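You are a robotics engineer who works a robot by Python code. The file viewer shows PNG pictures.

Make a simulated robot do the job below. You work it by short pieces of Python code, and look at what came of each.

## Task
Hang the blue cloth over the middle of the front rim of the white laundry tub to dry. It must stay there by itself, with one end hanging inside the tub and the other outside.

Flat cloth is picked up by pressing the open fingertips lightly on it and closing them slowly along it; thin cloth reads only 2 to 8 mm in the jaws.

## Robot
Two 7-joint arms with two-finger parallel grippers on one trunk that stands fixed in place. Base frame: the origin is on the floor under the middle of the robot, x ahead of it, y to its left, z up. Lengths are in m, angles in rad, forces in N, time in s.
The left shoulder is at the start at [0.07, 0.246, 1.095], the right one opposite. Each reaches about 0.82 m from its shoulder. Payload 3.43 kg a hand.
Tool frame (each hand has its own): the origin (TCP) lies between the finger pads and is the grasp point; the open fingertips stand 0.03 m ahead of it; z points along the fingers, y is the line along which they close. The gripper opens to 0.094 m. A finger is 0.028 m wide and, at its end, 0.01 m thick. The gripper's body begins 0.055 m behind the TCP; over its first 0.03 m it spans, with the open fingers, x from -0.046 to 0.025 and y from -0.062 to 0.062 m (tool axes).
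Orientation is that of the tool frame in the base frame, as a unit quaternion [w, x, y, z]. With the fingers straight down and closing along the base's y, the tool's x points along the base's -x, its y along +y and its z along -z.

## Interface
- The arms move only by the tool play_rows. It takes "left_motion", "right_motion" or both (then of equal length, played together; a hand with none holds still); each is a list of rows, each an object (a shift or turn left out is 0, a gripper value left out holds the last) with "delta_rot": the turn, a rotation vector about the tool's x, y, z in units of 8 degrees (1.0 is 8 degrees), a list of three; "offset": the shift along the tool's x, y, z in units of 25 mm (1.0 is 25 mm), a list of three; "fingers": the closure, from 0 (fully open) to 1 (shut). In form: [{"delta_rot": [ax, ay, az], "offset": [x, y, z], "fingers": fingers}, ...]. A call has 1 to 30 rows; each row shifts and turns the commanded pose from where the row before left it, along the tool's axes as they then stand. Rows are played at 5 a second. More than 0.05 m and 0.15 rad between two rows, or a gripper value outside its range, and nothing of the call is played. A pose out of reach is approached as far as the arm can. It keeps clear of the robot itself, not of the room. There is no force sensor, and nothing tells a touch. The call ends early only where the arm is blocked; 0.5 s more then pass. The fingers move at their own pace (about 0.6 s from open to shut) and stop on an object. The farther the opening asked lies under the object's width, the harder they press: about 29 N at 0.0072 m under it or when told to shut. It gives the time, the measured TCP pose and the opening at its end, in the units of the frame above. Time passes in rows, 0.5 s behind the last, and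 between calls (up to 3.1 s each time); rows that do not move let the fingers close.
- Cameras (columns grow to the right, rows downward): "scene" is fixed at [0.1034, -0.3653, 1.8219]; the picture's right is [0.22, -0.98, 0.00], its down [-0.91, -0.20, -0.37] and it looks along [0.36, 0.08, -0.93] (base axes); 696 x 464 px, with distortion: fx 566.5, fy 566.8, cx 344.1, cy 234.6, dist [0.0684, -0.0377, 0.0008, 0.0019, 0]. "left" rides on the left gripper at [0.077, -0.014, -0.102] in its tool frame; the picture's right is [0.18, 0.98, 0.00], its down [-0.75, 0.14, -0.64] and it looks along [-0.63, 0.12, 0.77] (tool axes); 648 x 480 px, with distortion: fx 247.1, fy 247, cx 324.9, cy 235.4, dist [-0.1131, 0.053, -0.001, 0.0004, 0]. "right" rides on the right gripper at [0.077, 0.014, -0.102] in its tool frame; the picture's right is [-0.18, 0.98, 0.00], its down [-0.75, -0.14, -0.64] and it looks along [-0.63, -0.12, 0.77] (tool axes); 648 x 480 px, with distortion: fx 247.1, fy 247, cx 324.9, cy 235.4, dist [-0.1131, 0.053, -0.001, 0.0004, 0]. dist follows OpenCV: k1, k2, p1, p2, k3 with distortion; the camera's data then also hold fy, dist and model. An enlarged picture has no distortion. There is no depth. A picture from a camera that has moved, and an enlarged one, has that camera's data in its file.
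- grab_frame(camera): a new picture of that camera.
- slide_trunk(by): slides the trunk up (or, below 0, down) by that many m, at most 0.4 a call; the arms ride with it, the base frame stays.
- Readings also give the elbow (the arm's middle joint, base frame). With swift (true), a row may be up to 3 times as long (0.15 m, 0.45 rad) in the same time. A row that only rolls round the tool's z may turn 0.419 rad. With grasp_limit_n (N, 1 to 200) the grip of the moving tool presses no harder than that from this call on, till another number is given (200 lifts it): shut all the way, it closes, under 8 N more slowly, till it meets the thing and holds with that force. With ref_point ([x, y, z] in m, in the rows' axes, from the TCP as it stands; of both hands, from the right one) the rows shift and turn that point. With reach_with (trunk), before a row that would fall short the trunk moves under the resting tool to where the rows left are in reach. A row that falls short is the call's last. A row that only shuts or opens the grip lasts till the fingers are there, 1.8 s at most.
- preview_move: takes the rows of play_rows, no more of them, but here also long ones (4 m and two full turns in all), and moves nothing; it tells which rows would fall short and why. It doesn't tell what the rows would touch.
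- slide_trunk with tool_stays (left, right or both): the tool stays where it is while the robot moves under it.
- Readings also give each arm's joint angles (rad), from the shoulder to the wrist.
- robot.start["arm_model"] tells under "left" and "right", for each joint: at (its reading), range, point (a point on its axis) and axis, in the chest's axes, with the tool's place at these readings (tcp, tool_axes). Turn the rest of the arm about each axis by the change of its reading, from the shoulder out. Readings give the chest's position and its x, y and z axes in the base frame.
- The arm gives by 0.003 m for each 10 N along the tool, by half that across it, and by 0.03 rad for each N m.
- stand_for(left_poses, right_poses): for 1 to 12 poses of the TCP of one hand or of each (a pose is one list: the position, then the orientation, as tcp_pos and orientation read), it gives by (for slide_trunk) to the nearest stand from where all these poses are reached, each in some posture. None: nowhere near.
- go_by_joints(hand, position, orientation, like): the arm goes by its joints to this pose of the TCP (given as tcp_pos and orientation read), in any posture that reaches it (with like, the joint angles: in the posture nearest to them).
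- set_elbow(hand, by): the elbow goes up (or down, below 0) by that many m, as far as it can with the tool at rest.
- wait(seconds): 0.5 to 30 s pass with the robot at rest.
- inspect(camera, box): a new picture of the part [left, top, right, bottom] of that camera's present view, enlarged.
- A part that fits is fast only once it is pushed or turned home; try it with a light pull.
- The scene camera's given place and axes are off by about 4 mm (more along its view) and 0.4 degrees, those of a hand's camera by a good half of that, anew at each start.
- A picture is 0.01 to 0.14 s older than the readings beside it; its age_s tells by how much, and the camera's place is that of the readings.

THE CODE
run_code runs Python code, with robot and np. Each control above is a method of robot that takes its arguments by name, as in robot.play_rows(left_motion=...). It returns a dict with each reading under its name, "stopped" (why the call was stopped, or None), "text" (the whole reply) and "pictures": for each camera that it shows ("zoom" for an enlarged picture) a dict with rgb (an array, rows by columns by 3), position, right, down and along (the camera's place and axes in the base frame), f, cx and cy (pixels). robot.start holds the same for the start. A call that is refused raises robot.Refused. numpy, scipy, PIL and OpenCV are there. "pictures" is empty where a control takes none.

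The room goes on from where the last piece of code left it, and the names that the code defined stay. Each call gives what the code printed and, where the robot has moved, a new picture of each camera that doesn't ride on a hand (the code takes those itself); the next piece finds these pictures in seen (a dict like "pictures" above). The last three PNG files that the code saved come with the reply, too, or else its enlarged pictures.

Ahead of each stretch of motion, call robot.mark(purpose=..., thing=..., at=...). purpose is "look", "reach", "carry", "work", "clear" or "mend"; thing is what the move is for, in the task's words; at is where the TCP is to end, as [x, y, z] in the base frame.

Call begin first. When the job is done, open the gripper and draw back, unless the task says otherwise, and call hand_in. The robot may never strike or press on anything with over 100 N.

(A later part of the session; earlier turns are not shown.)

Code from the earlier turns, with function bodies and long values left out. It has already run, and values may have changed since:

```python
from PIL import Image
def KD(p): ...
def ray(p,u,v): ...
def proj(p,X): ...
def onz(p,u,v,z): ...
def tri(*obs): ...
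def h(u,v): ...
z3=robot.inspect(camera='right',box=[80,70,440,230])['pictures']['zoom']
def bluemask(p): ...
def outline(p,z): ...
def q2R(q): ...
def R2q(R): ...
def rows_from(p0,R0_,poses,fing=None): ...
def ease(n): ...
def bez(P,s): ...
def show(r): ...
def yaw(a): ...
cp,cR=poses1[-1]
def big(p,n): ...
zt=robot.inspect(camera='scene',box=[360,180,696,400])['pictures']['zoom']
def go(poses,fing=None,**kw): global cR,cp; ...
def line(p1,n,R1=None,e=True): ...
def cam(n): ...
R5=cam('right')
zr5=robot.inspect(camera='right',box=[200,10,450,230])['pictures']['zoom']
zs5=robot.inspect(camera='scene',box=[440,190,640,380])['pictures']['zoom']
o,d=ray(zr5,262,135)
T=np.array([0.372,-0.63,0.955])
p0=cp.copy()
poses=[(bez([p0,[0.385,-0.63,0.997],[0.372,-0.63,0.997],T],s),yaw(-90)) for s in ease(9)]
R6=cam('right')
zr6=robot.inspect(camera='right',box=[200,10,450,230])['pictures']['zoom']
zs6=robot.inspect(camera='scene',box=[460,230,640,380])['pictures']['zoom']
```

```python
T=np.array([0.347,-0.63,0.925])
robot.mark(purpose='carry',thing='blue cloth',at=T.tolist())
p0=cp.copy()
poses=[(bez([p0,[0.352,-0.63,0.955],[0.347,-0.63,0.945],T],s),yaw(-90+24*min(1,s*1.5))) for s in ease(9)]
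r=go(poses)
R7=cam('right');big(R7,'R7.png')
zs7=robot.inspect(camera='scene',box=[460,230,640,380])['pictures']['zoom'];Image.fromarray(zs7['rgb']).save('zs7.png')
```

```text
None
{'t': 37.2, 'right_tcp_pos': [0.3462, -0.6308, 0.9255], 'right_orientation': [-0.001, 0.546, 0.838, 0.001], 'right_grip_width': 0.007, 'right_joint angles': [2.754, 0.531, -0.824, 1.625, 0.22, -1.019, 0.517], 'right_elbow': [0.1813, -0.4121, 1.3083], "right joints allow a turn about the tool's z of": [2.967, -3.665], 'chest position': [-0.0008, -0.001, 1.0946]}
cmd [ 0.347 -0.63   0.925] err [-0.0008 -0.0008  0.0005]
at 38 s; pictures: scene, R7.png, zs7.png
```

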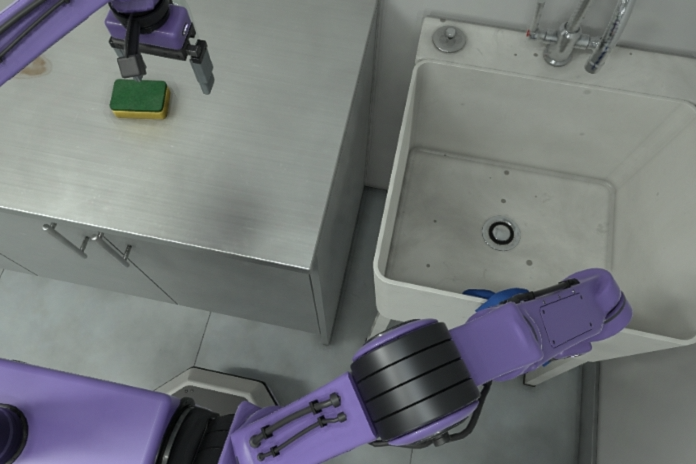

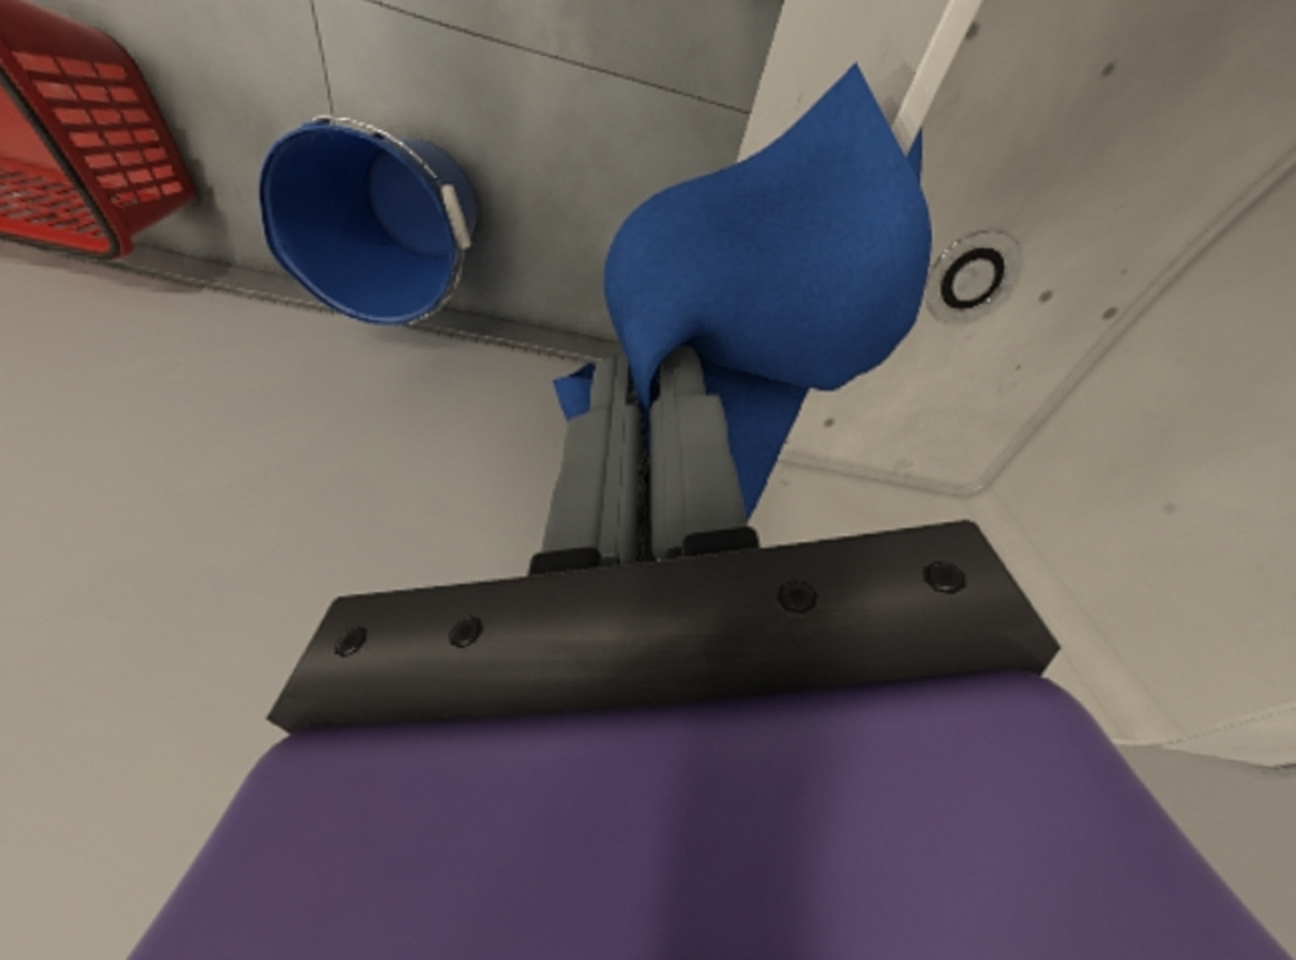

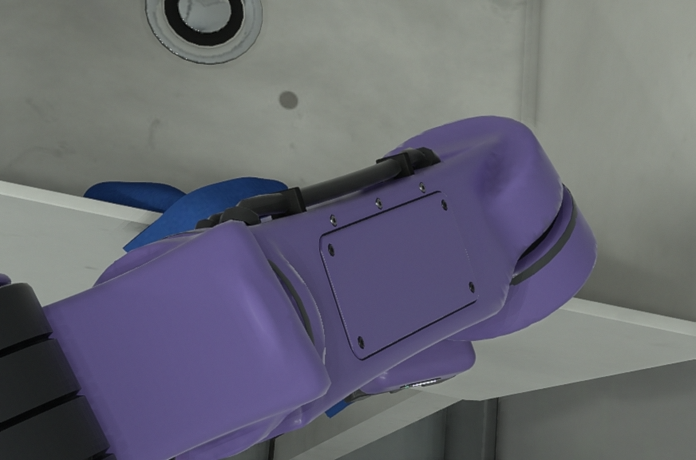

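```python
print('near corner',tri((zs7,124,249),(R7,*h(856,63))))
print('far corner',tri((zs7,326,415),(R7,*h(553,379))))
for uv in [(905,155),(931,240),(910,335),(830,390),(808,390),(750,512),(700,365)]:
    print(uv,[onz(R7,*h(*uv),z) for z in (0.868,0.885)])
for uv in [(165,212),(200,187),(250,177),(288,186),(83,195),(110,182),(185,192)]:
    print('s',uv,[onz(zs7,*uv,z) for z in (0.80,0.868,0.885)])
zr7=robot.inspect(camera='right',box=[260,10,500,280])['pictures']['zoom']
zs7b=robot.inspect(camera='scene',box=[450,265,560,340])['pictures']['zoom']
```

```text
near corner (array([ 0.3848, -0.5355,  0.854 ]), [0.00043449108301798394, 0.000434491083017975])
far corner (array([ 0.3148, -0.6523,  0.8619]), [0.0009683774616518055, 0.000968377461651711])
(905, 155) [array([ 0.4033, -0.552 ,  0.868 ]), array([ 0.3954, -0.5521,  0.885 ])]
(931, 240) [array([ 0.4237, -0.5706,  0.868 ]), array([ 0.4136, -0.5687,  0.885 ])]
(910, 335) [array([ 0.4344, -0.6009,  0.868 ]), array([ 0.4232, -0.5958,  0.885 ])]
(830, 390) [array([ 0.4163, -0.6285,  0.868 ]), array([ 0.407 , -0.6204,  0.885 ])]
(808, 390) [array([ 0.4081, -0.6305,  0.868 ]), array([ 0.3997, -0.6222,  0.885 ])]
(750, 512) [array([ 0.4093, -0.6958,  0.868 ]), array([ 0.4008, -0.6806,  0.885 ])]
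(700, 365) [array([ 0.3656, -0.6302,  0.868 ]), array([ 0.3617, -0.6219,  0.885 ])]
s (165, 212) [array([ 0.4288, -0.5661,  0.8   ]), array([ 0.4072, -0.5527,  0.868 ]), array([ 0.4017, -0.5494,  0.885 ])]
s (200, 187) [array([ 0.4488, -0.5847,  0.8   ]), array([ 0.4259, -0.5701,  0.868 ]), array([ 0.4201, -0.5665,  0.885 ])]
s (250, 177) [array([ 0.4616, -0.6135,  0.8   ]), array([ 0.4378, -0.597 ,  0.868 ]), array([ 0.4318, -0.5929,  0.885 ])]
s (288, 186) [array([ 0.461 , -0.6365,  0.8   ]), array([ 0.4372, -0.6185,  0.868 ]), array([ 0.4312, -0.614 ,  0.885 ])]
s (83, 195) [array([ 0.4286, -0.5165,  0.8   ]), array([ 0.407 , -0.5064,  0.868 ]), array([ 0.4016, -0.5039,  0.885 ])]
s (110, 182) [array([ 0.4402, -0.5313,  0.8   ]), array([ 0.4178, -0.5202,  0.868 ]), array([ 0.4122, -0.5175,  0.885 ])]
s (185, 192) [array([ 0.4438, -0.5763,  0.8   ]), array([ 0.4211, -0.5622,  0.868 ]), array([ 0.4155, -0.5587,  0.885 ])]
at 38 s; pictures: 050_zoom.png, 051_zoom.png
```

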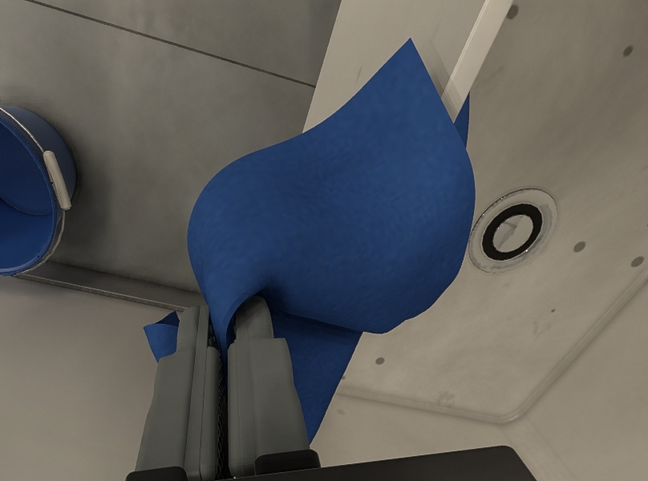

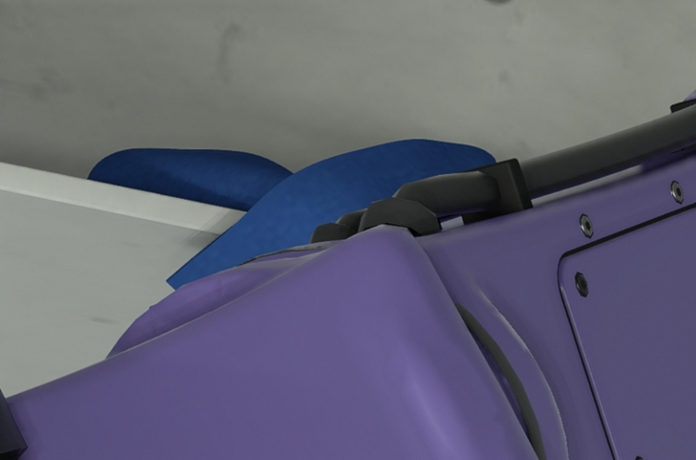

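```python
T=np.array([0.348,-0.63,0.868])
robot.mark(purpose='carry',thing='blue cloth',at=T.tolist())
p0=cp.copy()
poses=[(bez([p0,[0.340,-0.63,0.895],T],s),yaw(-66)) for s in ease(7)]
r=go(poses)
R8=cam('right');big(R8,'R8.png')
zs8=robot.inspect(camera='scene',box=[440,240,620,390])['pictures']['zoom'];Image.fromarray(zs8['rgb']).save('zs8.png')
```

```text
None
{'t': 39.6, 'right_tcp_pos': [0.3476, -0.6306, 0.8688], 'right_orientation': [0.0, 0.546, 0.838, 0.002], 'right_grip_width': 0.007, 'right_joint angles': [2.648, 0.62, -0.775, 1.611, 0.187, -0.885, 0.473], 'right_elbow': [0.194, -0.4314, 1.2828], "right joints allow a turn about the tool's z of": [2.967, -3.84], 'chest position': [-0.0008, -0.0009, 1.0946]}
cmd [ 0.348 -0.63   0.868] err [-0.0004 -0.0006  0.0008]
at 40 s; pictures: scene, R8.png, zs8.png
```

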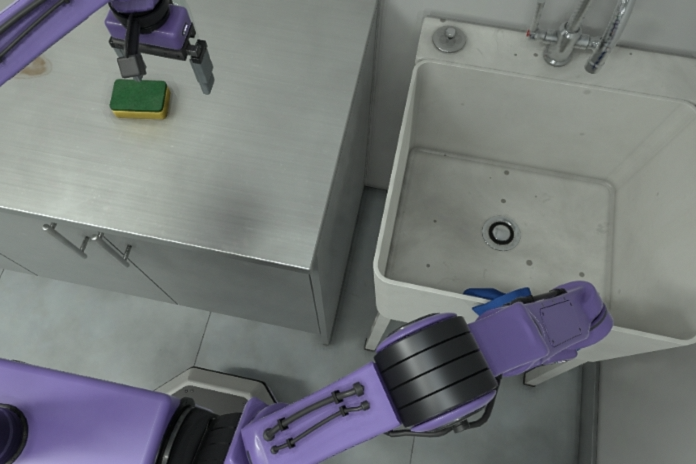

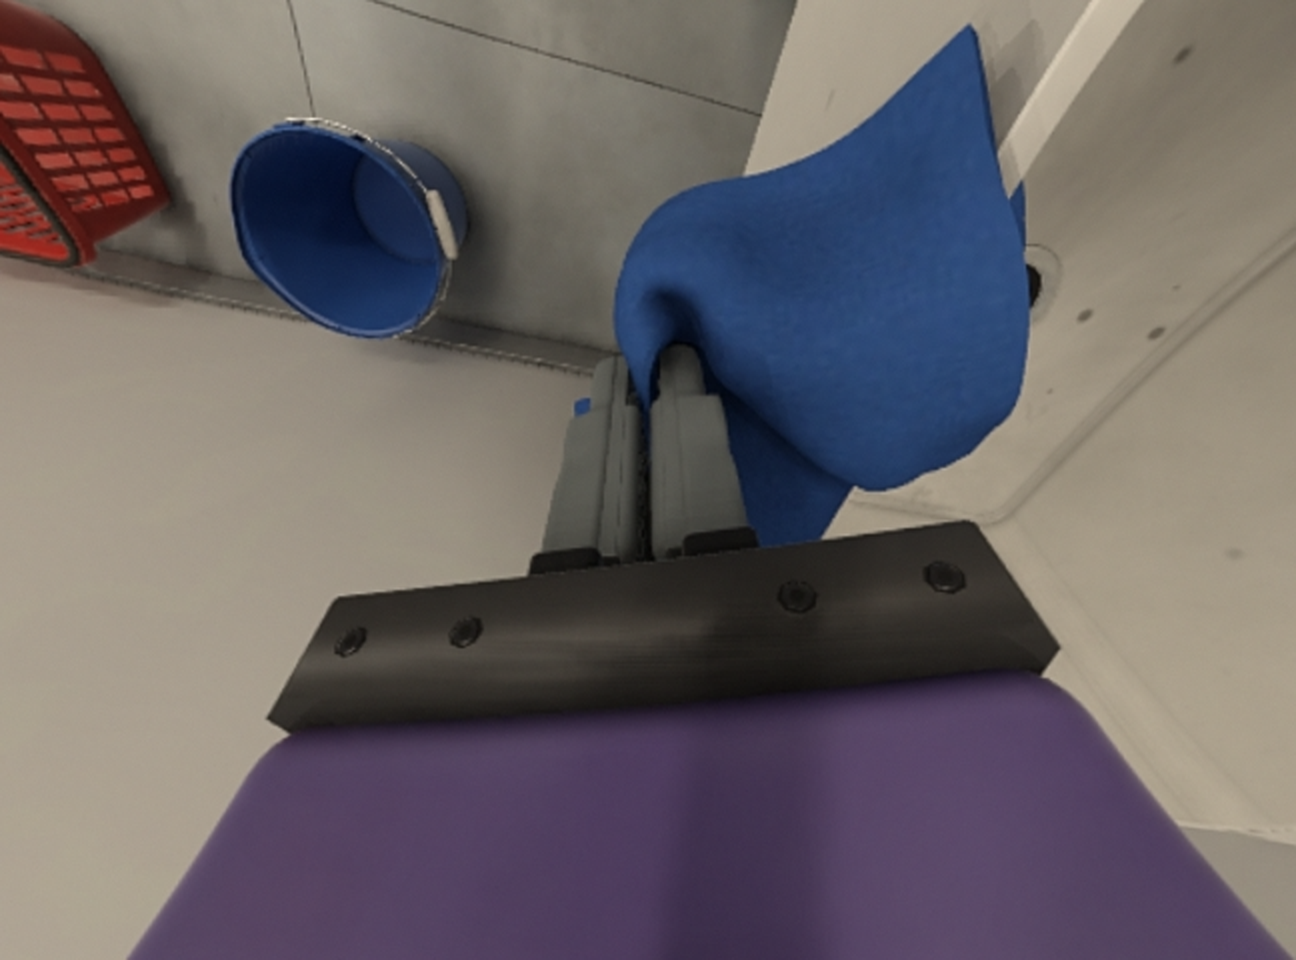

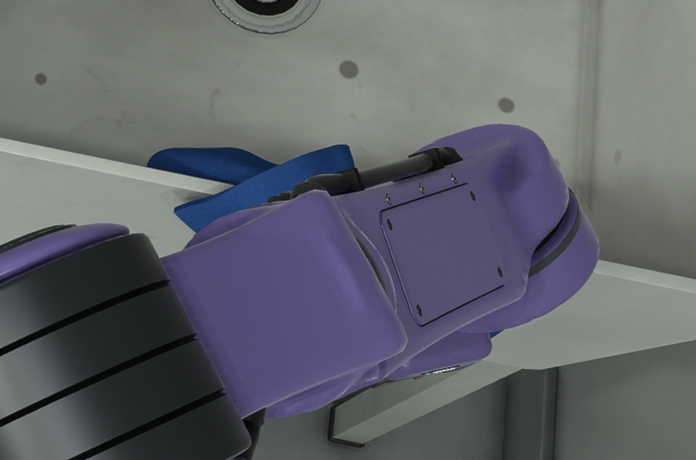

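```python
T=np.array([0.325,-0.638,0.872])
robot.mark(purpose='clear',thing='blue cloth',at=T.tolist())
p0=cp.copy()
s=[0,0.15,0.4,0.7,0.92,1.0]
f=[0.82,0.68,0.55,0.45,0.4,0.4]
poses=[(p0*(1-a)+T*a,yaw(-66)) for a in s]
r=go(poses,f)
R9=cam('right');big(R9,'R9.png')
zs9=robot.inspect(camera='scene',box=[440,240,620,390])['pictures']['zoom'];Image.fromarray(zs9['rgb']).save('zs9.png')
```

```text
None
{'t': 41.7, 'right_tcp_pos': [0.3246, -0.6371, 0.8729], 'right_orientation': [0.0, 0.547, 0.837, 0.002], 'right_grip_width': 0.0561, 'right_joint angles': [2.705, 0.625, -0.84, 1.651, 0.176, -0.873, 0.426], 'right_elbow': [0.1796, -0.4379, 1.2872], "right joints allow a turn about the tool's z of": [3.142, -3.665], 'chest position': [-0.001, -0.001, 1.0946]}
cmd [ 0.325 -0.638  0.872] err [-0.0004  0.0009  0.0009]
at 42 s; pictures: scene, R9.png, zs9.png
```

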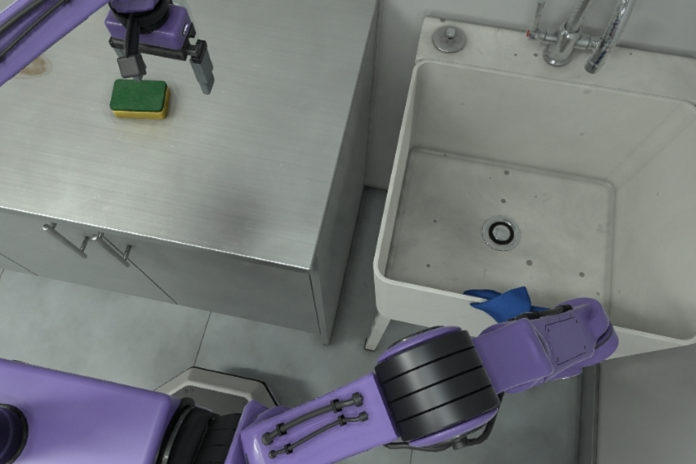

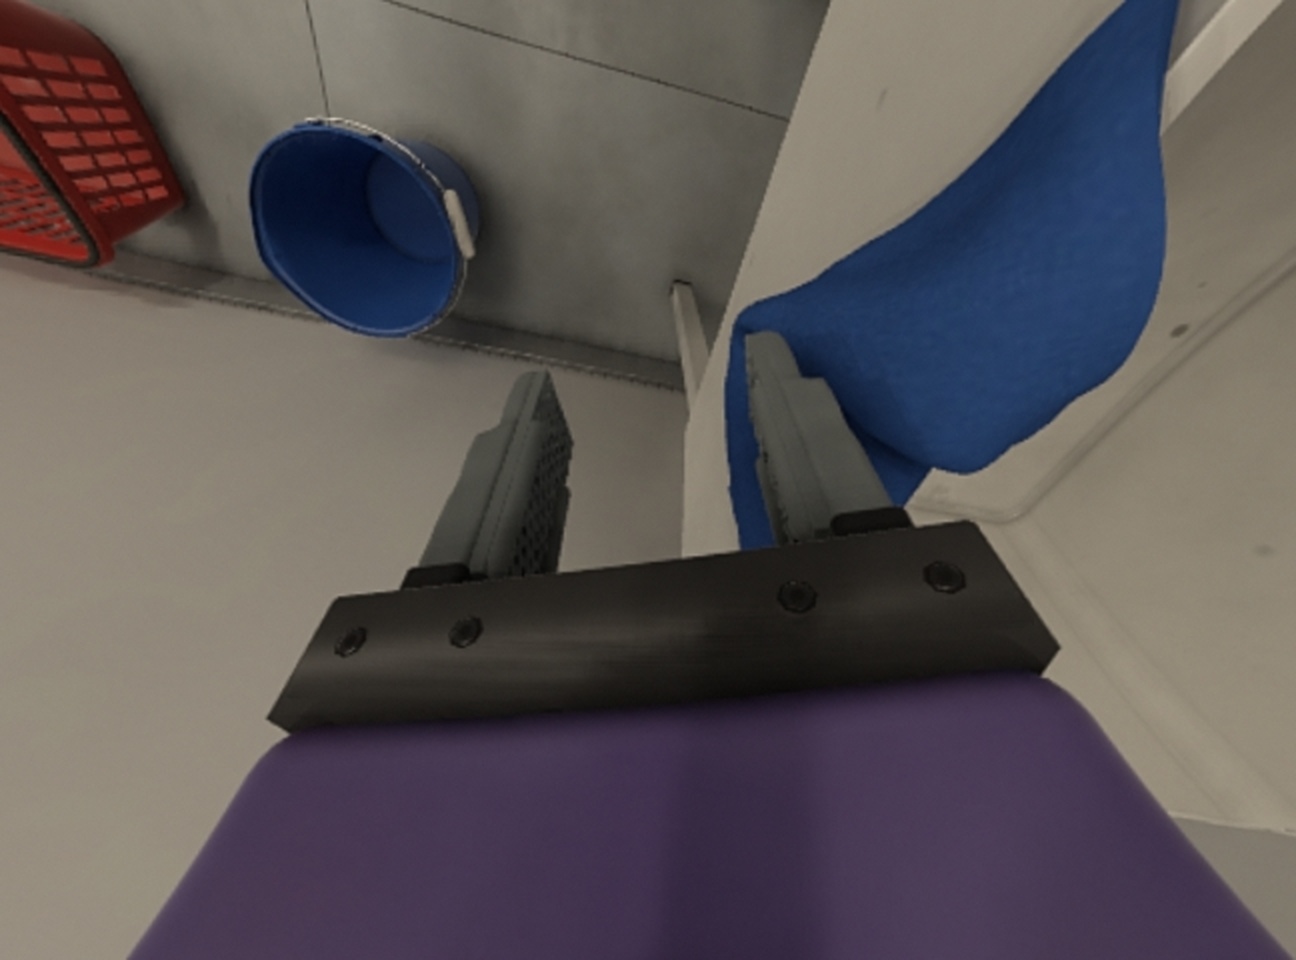

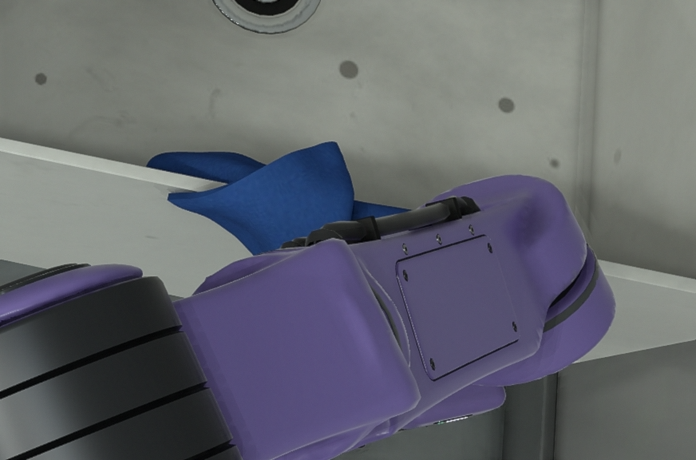

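```python
T=np.array([0.43,-0.49,1.06])
robot.mark(purpose='clear',thing='blue cloth',at=T.tolist())
p0=cp.copy()
ss=ease(14)
poses=[(bez([p0,[0.305,-0.635,0.98],[0.36,-0.56,1.05],T],s),yaw(-66-10*s)) for s in ss]
f=[0.4*(1-min(1,max(0,(s-0.15)/0.6))) for s in ss]
r=go(poses,f)
R10=cam('right');big(R10,'R10.png')
zr10=robot.inspect(camera='right',box=[220,100,440,300])['pictures']['zoom'];Image.fromarray(zr10['rgb']).save('zr10.png')
zs10=robot.inspect(camera='scene',box=[440,250,620,390])['pictures']['zoom'];Image.fromarray(zs10['rgb']).save('zs10.png')
```

```text
None
{'t': 45.4, 'right_tcp_pos': [0.4295, -0.4891, 1.0605], 'right_orientation': [-0.001, 0.616, 0.787, -0.004], 'right_grip_width': 0.0914, 'right_joint angles': [2.728, -0.028, -0.752, 1.686, 0.712, -1.398, 0.902], 'right_elbow': [0.2068, -0.2582, 1.3523], "right joints allow a turn about the tool's z of": [2.269, -4.189], 'chest position': [0.0007, -0.0005, 1.0957]}
cmd [ 0.43 -0.49  1.06] err [-0.0005  0.0009  0.0005]
at 45 s; pictures: scene, R10.png, zr10.png, zs10.png
```

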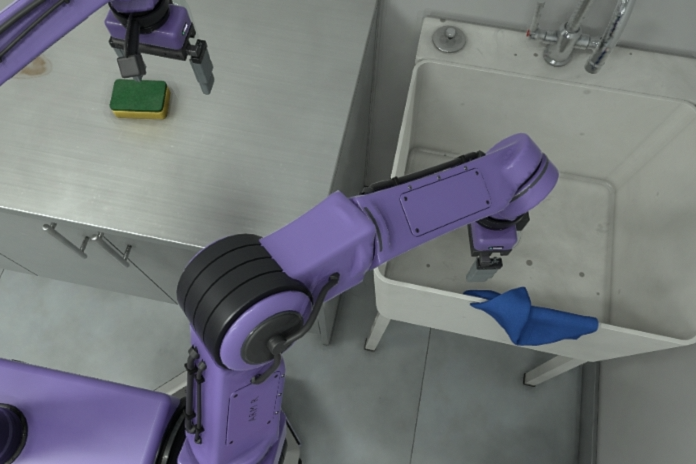

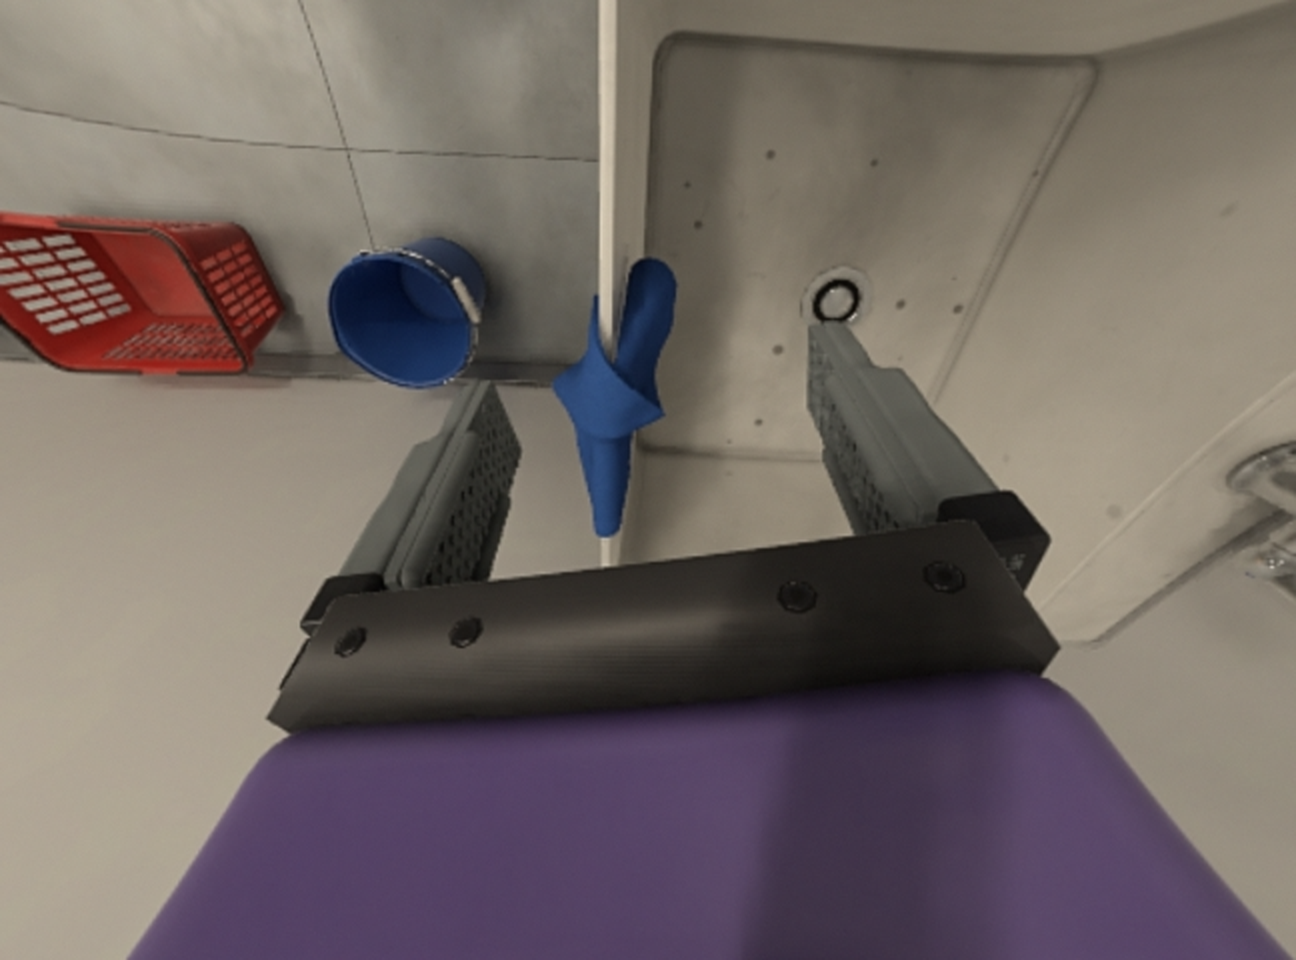

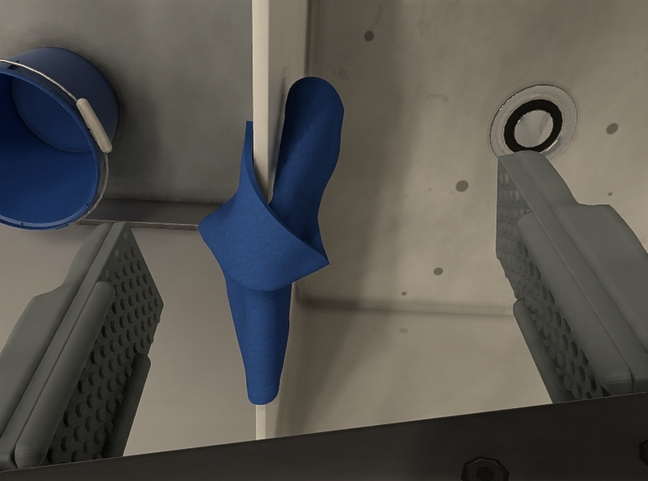

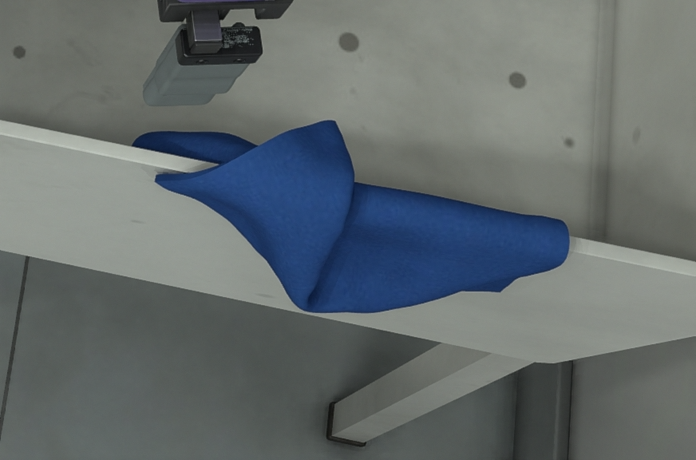

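```python
def onx(p,u,v,x):
    o,d=ray(p,u,v); return o+d*(x-o[0])/d[0]
print('outer low',tri((zs10,308,310),(zr10,199,227)))
print('pleat tip',tri((zs10,334,121),(zr10,328,264)))
print('left corner',tri((zs10,156,177),(zr10,247,122)))
print('right end on rim',tri((zs10,568,232),(zr10,263,403)))
print('inner lobe',tri((zs10,135,141),(zr10,310,77)),tri((zs10,150,133),(zr10,325,80)))
print('outer right corner',onx(zs10,500,291,0.395),onx(zs10,500,291,0.385))
print('rim ends',onz(zt,33,185,0.865),onz(z3,35,315,0.865),onz(z3,90,390,0.865))
mA=bluemask(zs10);mB=bluemask(zr10)
r=robot.wait(seconds=6)
zr11=robot.inspect(camera='right',box=[220,100,440,300])['pictures']['zoom']
zs11=robot.inspect(camera='scene',box=[440,250,620,390])['pictures']['zoom']
print(mA.sum(),(mA^bluemask(zs11)).sum(),mB.sum(),(mB^bluemask(zr11)).sum())
print('outer low',r['right_grip_width'])
```

```text
outer low (array([ 0.3545, -0.6226,  0.807 ]), [0.0008940754337251846, 0.0008940754337250072])
pleat tip (array([ 0.4449, -0.612 ,  0.8607]), [0.0005060561754463816, 0.0005060561754464277])
left corner (array([ 0.3946, -0.5241,  0.8602]), [0.00014253533948590863, 0.00014253533948612696])
right end on rim (array([ 0.4058, -0.7314,  0.8738]), [0.0017279215901469679, 0.0017279215901468434])
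inner lobe (array([ 0.4279, -0.517 ,  0.8067]), [0.001681313224015109, 0.001681313224015055]) (array([ 0.4385, -0.5251,  0.7906]), [0.003891959845363097, 0.0038919598453629723])
outer right corner [ 0.395  -0.733   0.7819] [ 0.385  -0.7204  0.8176]
rim ends [ 0.4198 -0.3494  0.865 ] [ 0.4119 -0.8929  0.865 ] [ 0.5039 -0.9077  0.865 ]
42088 67 27022 2263
outer low 0.0914
at 51 s; pictures: scene, 066_zoom.png, 067_zoom.png
```

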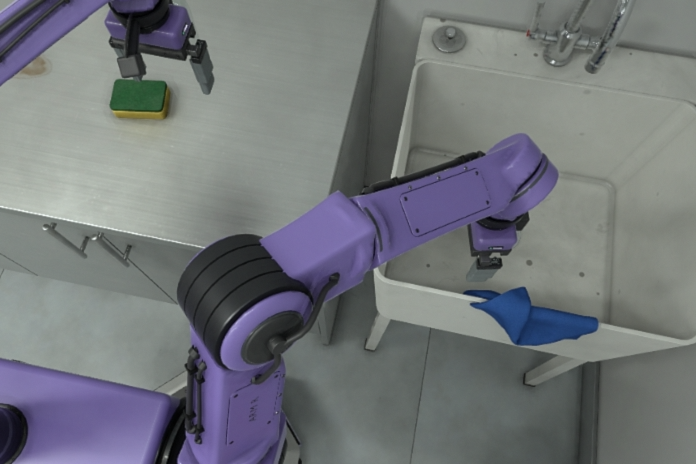

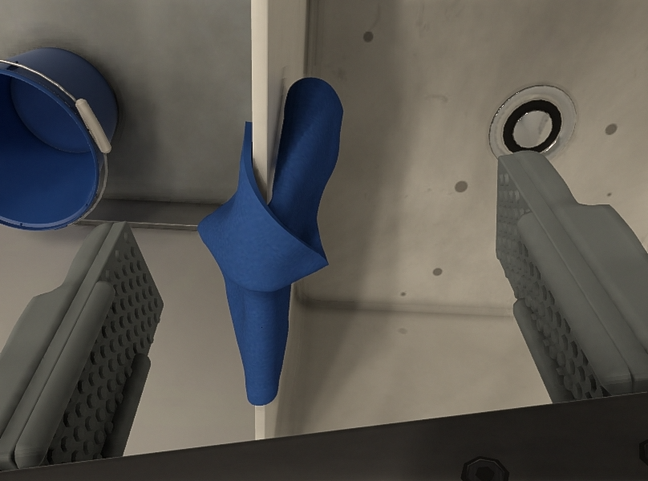

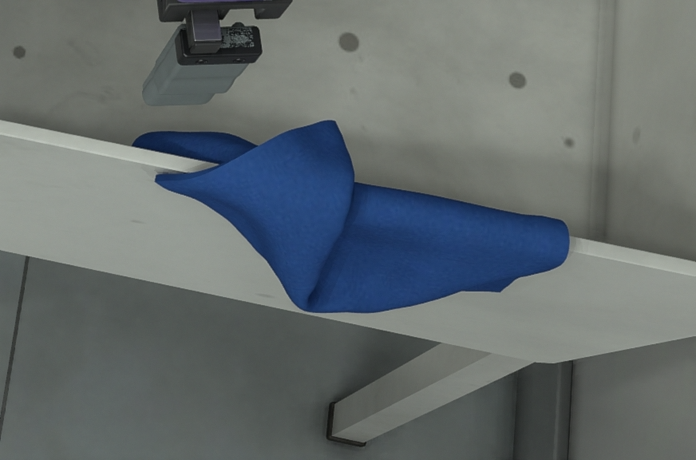

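Request:
hand_in()

```text
Handed in.
```

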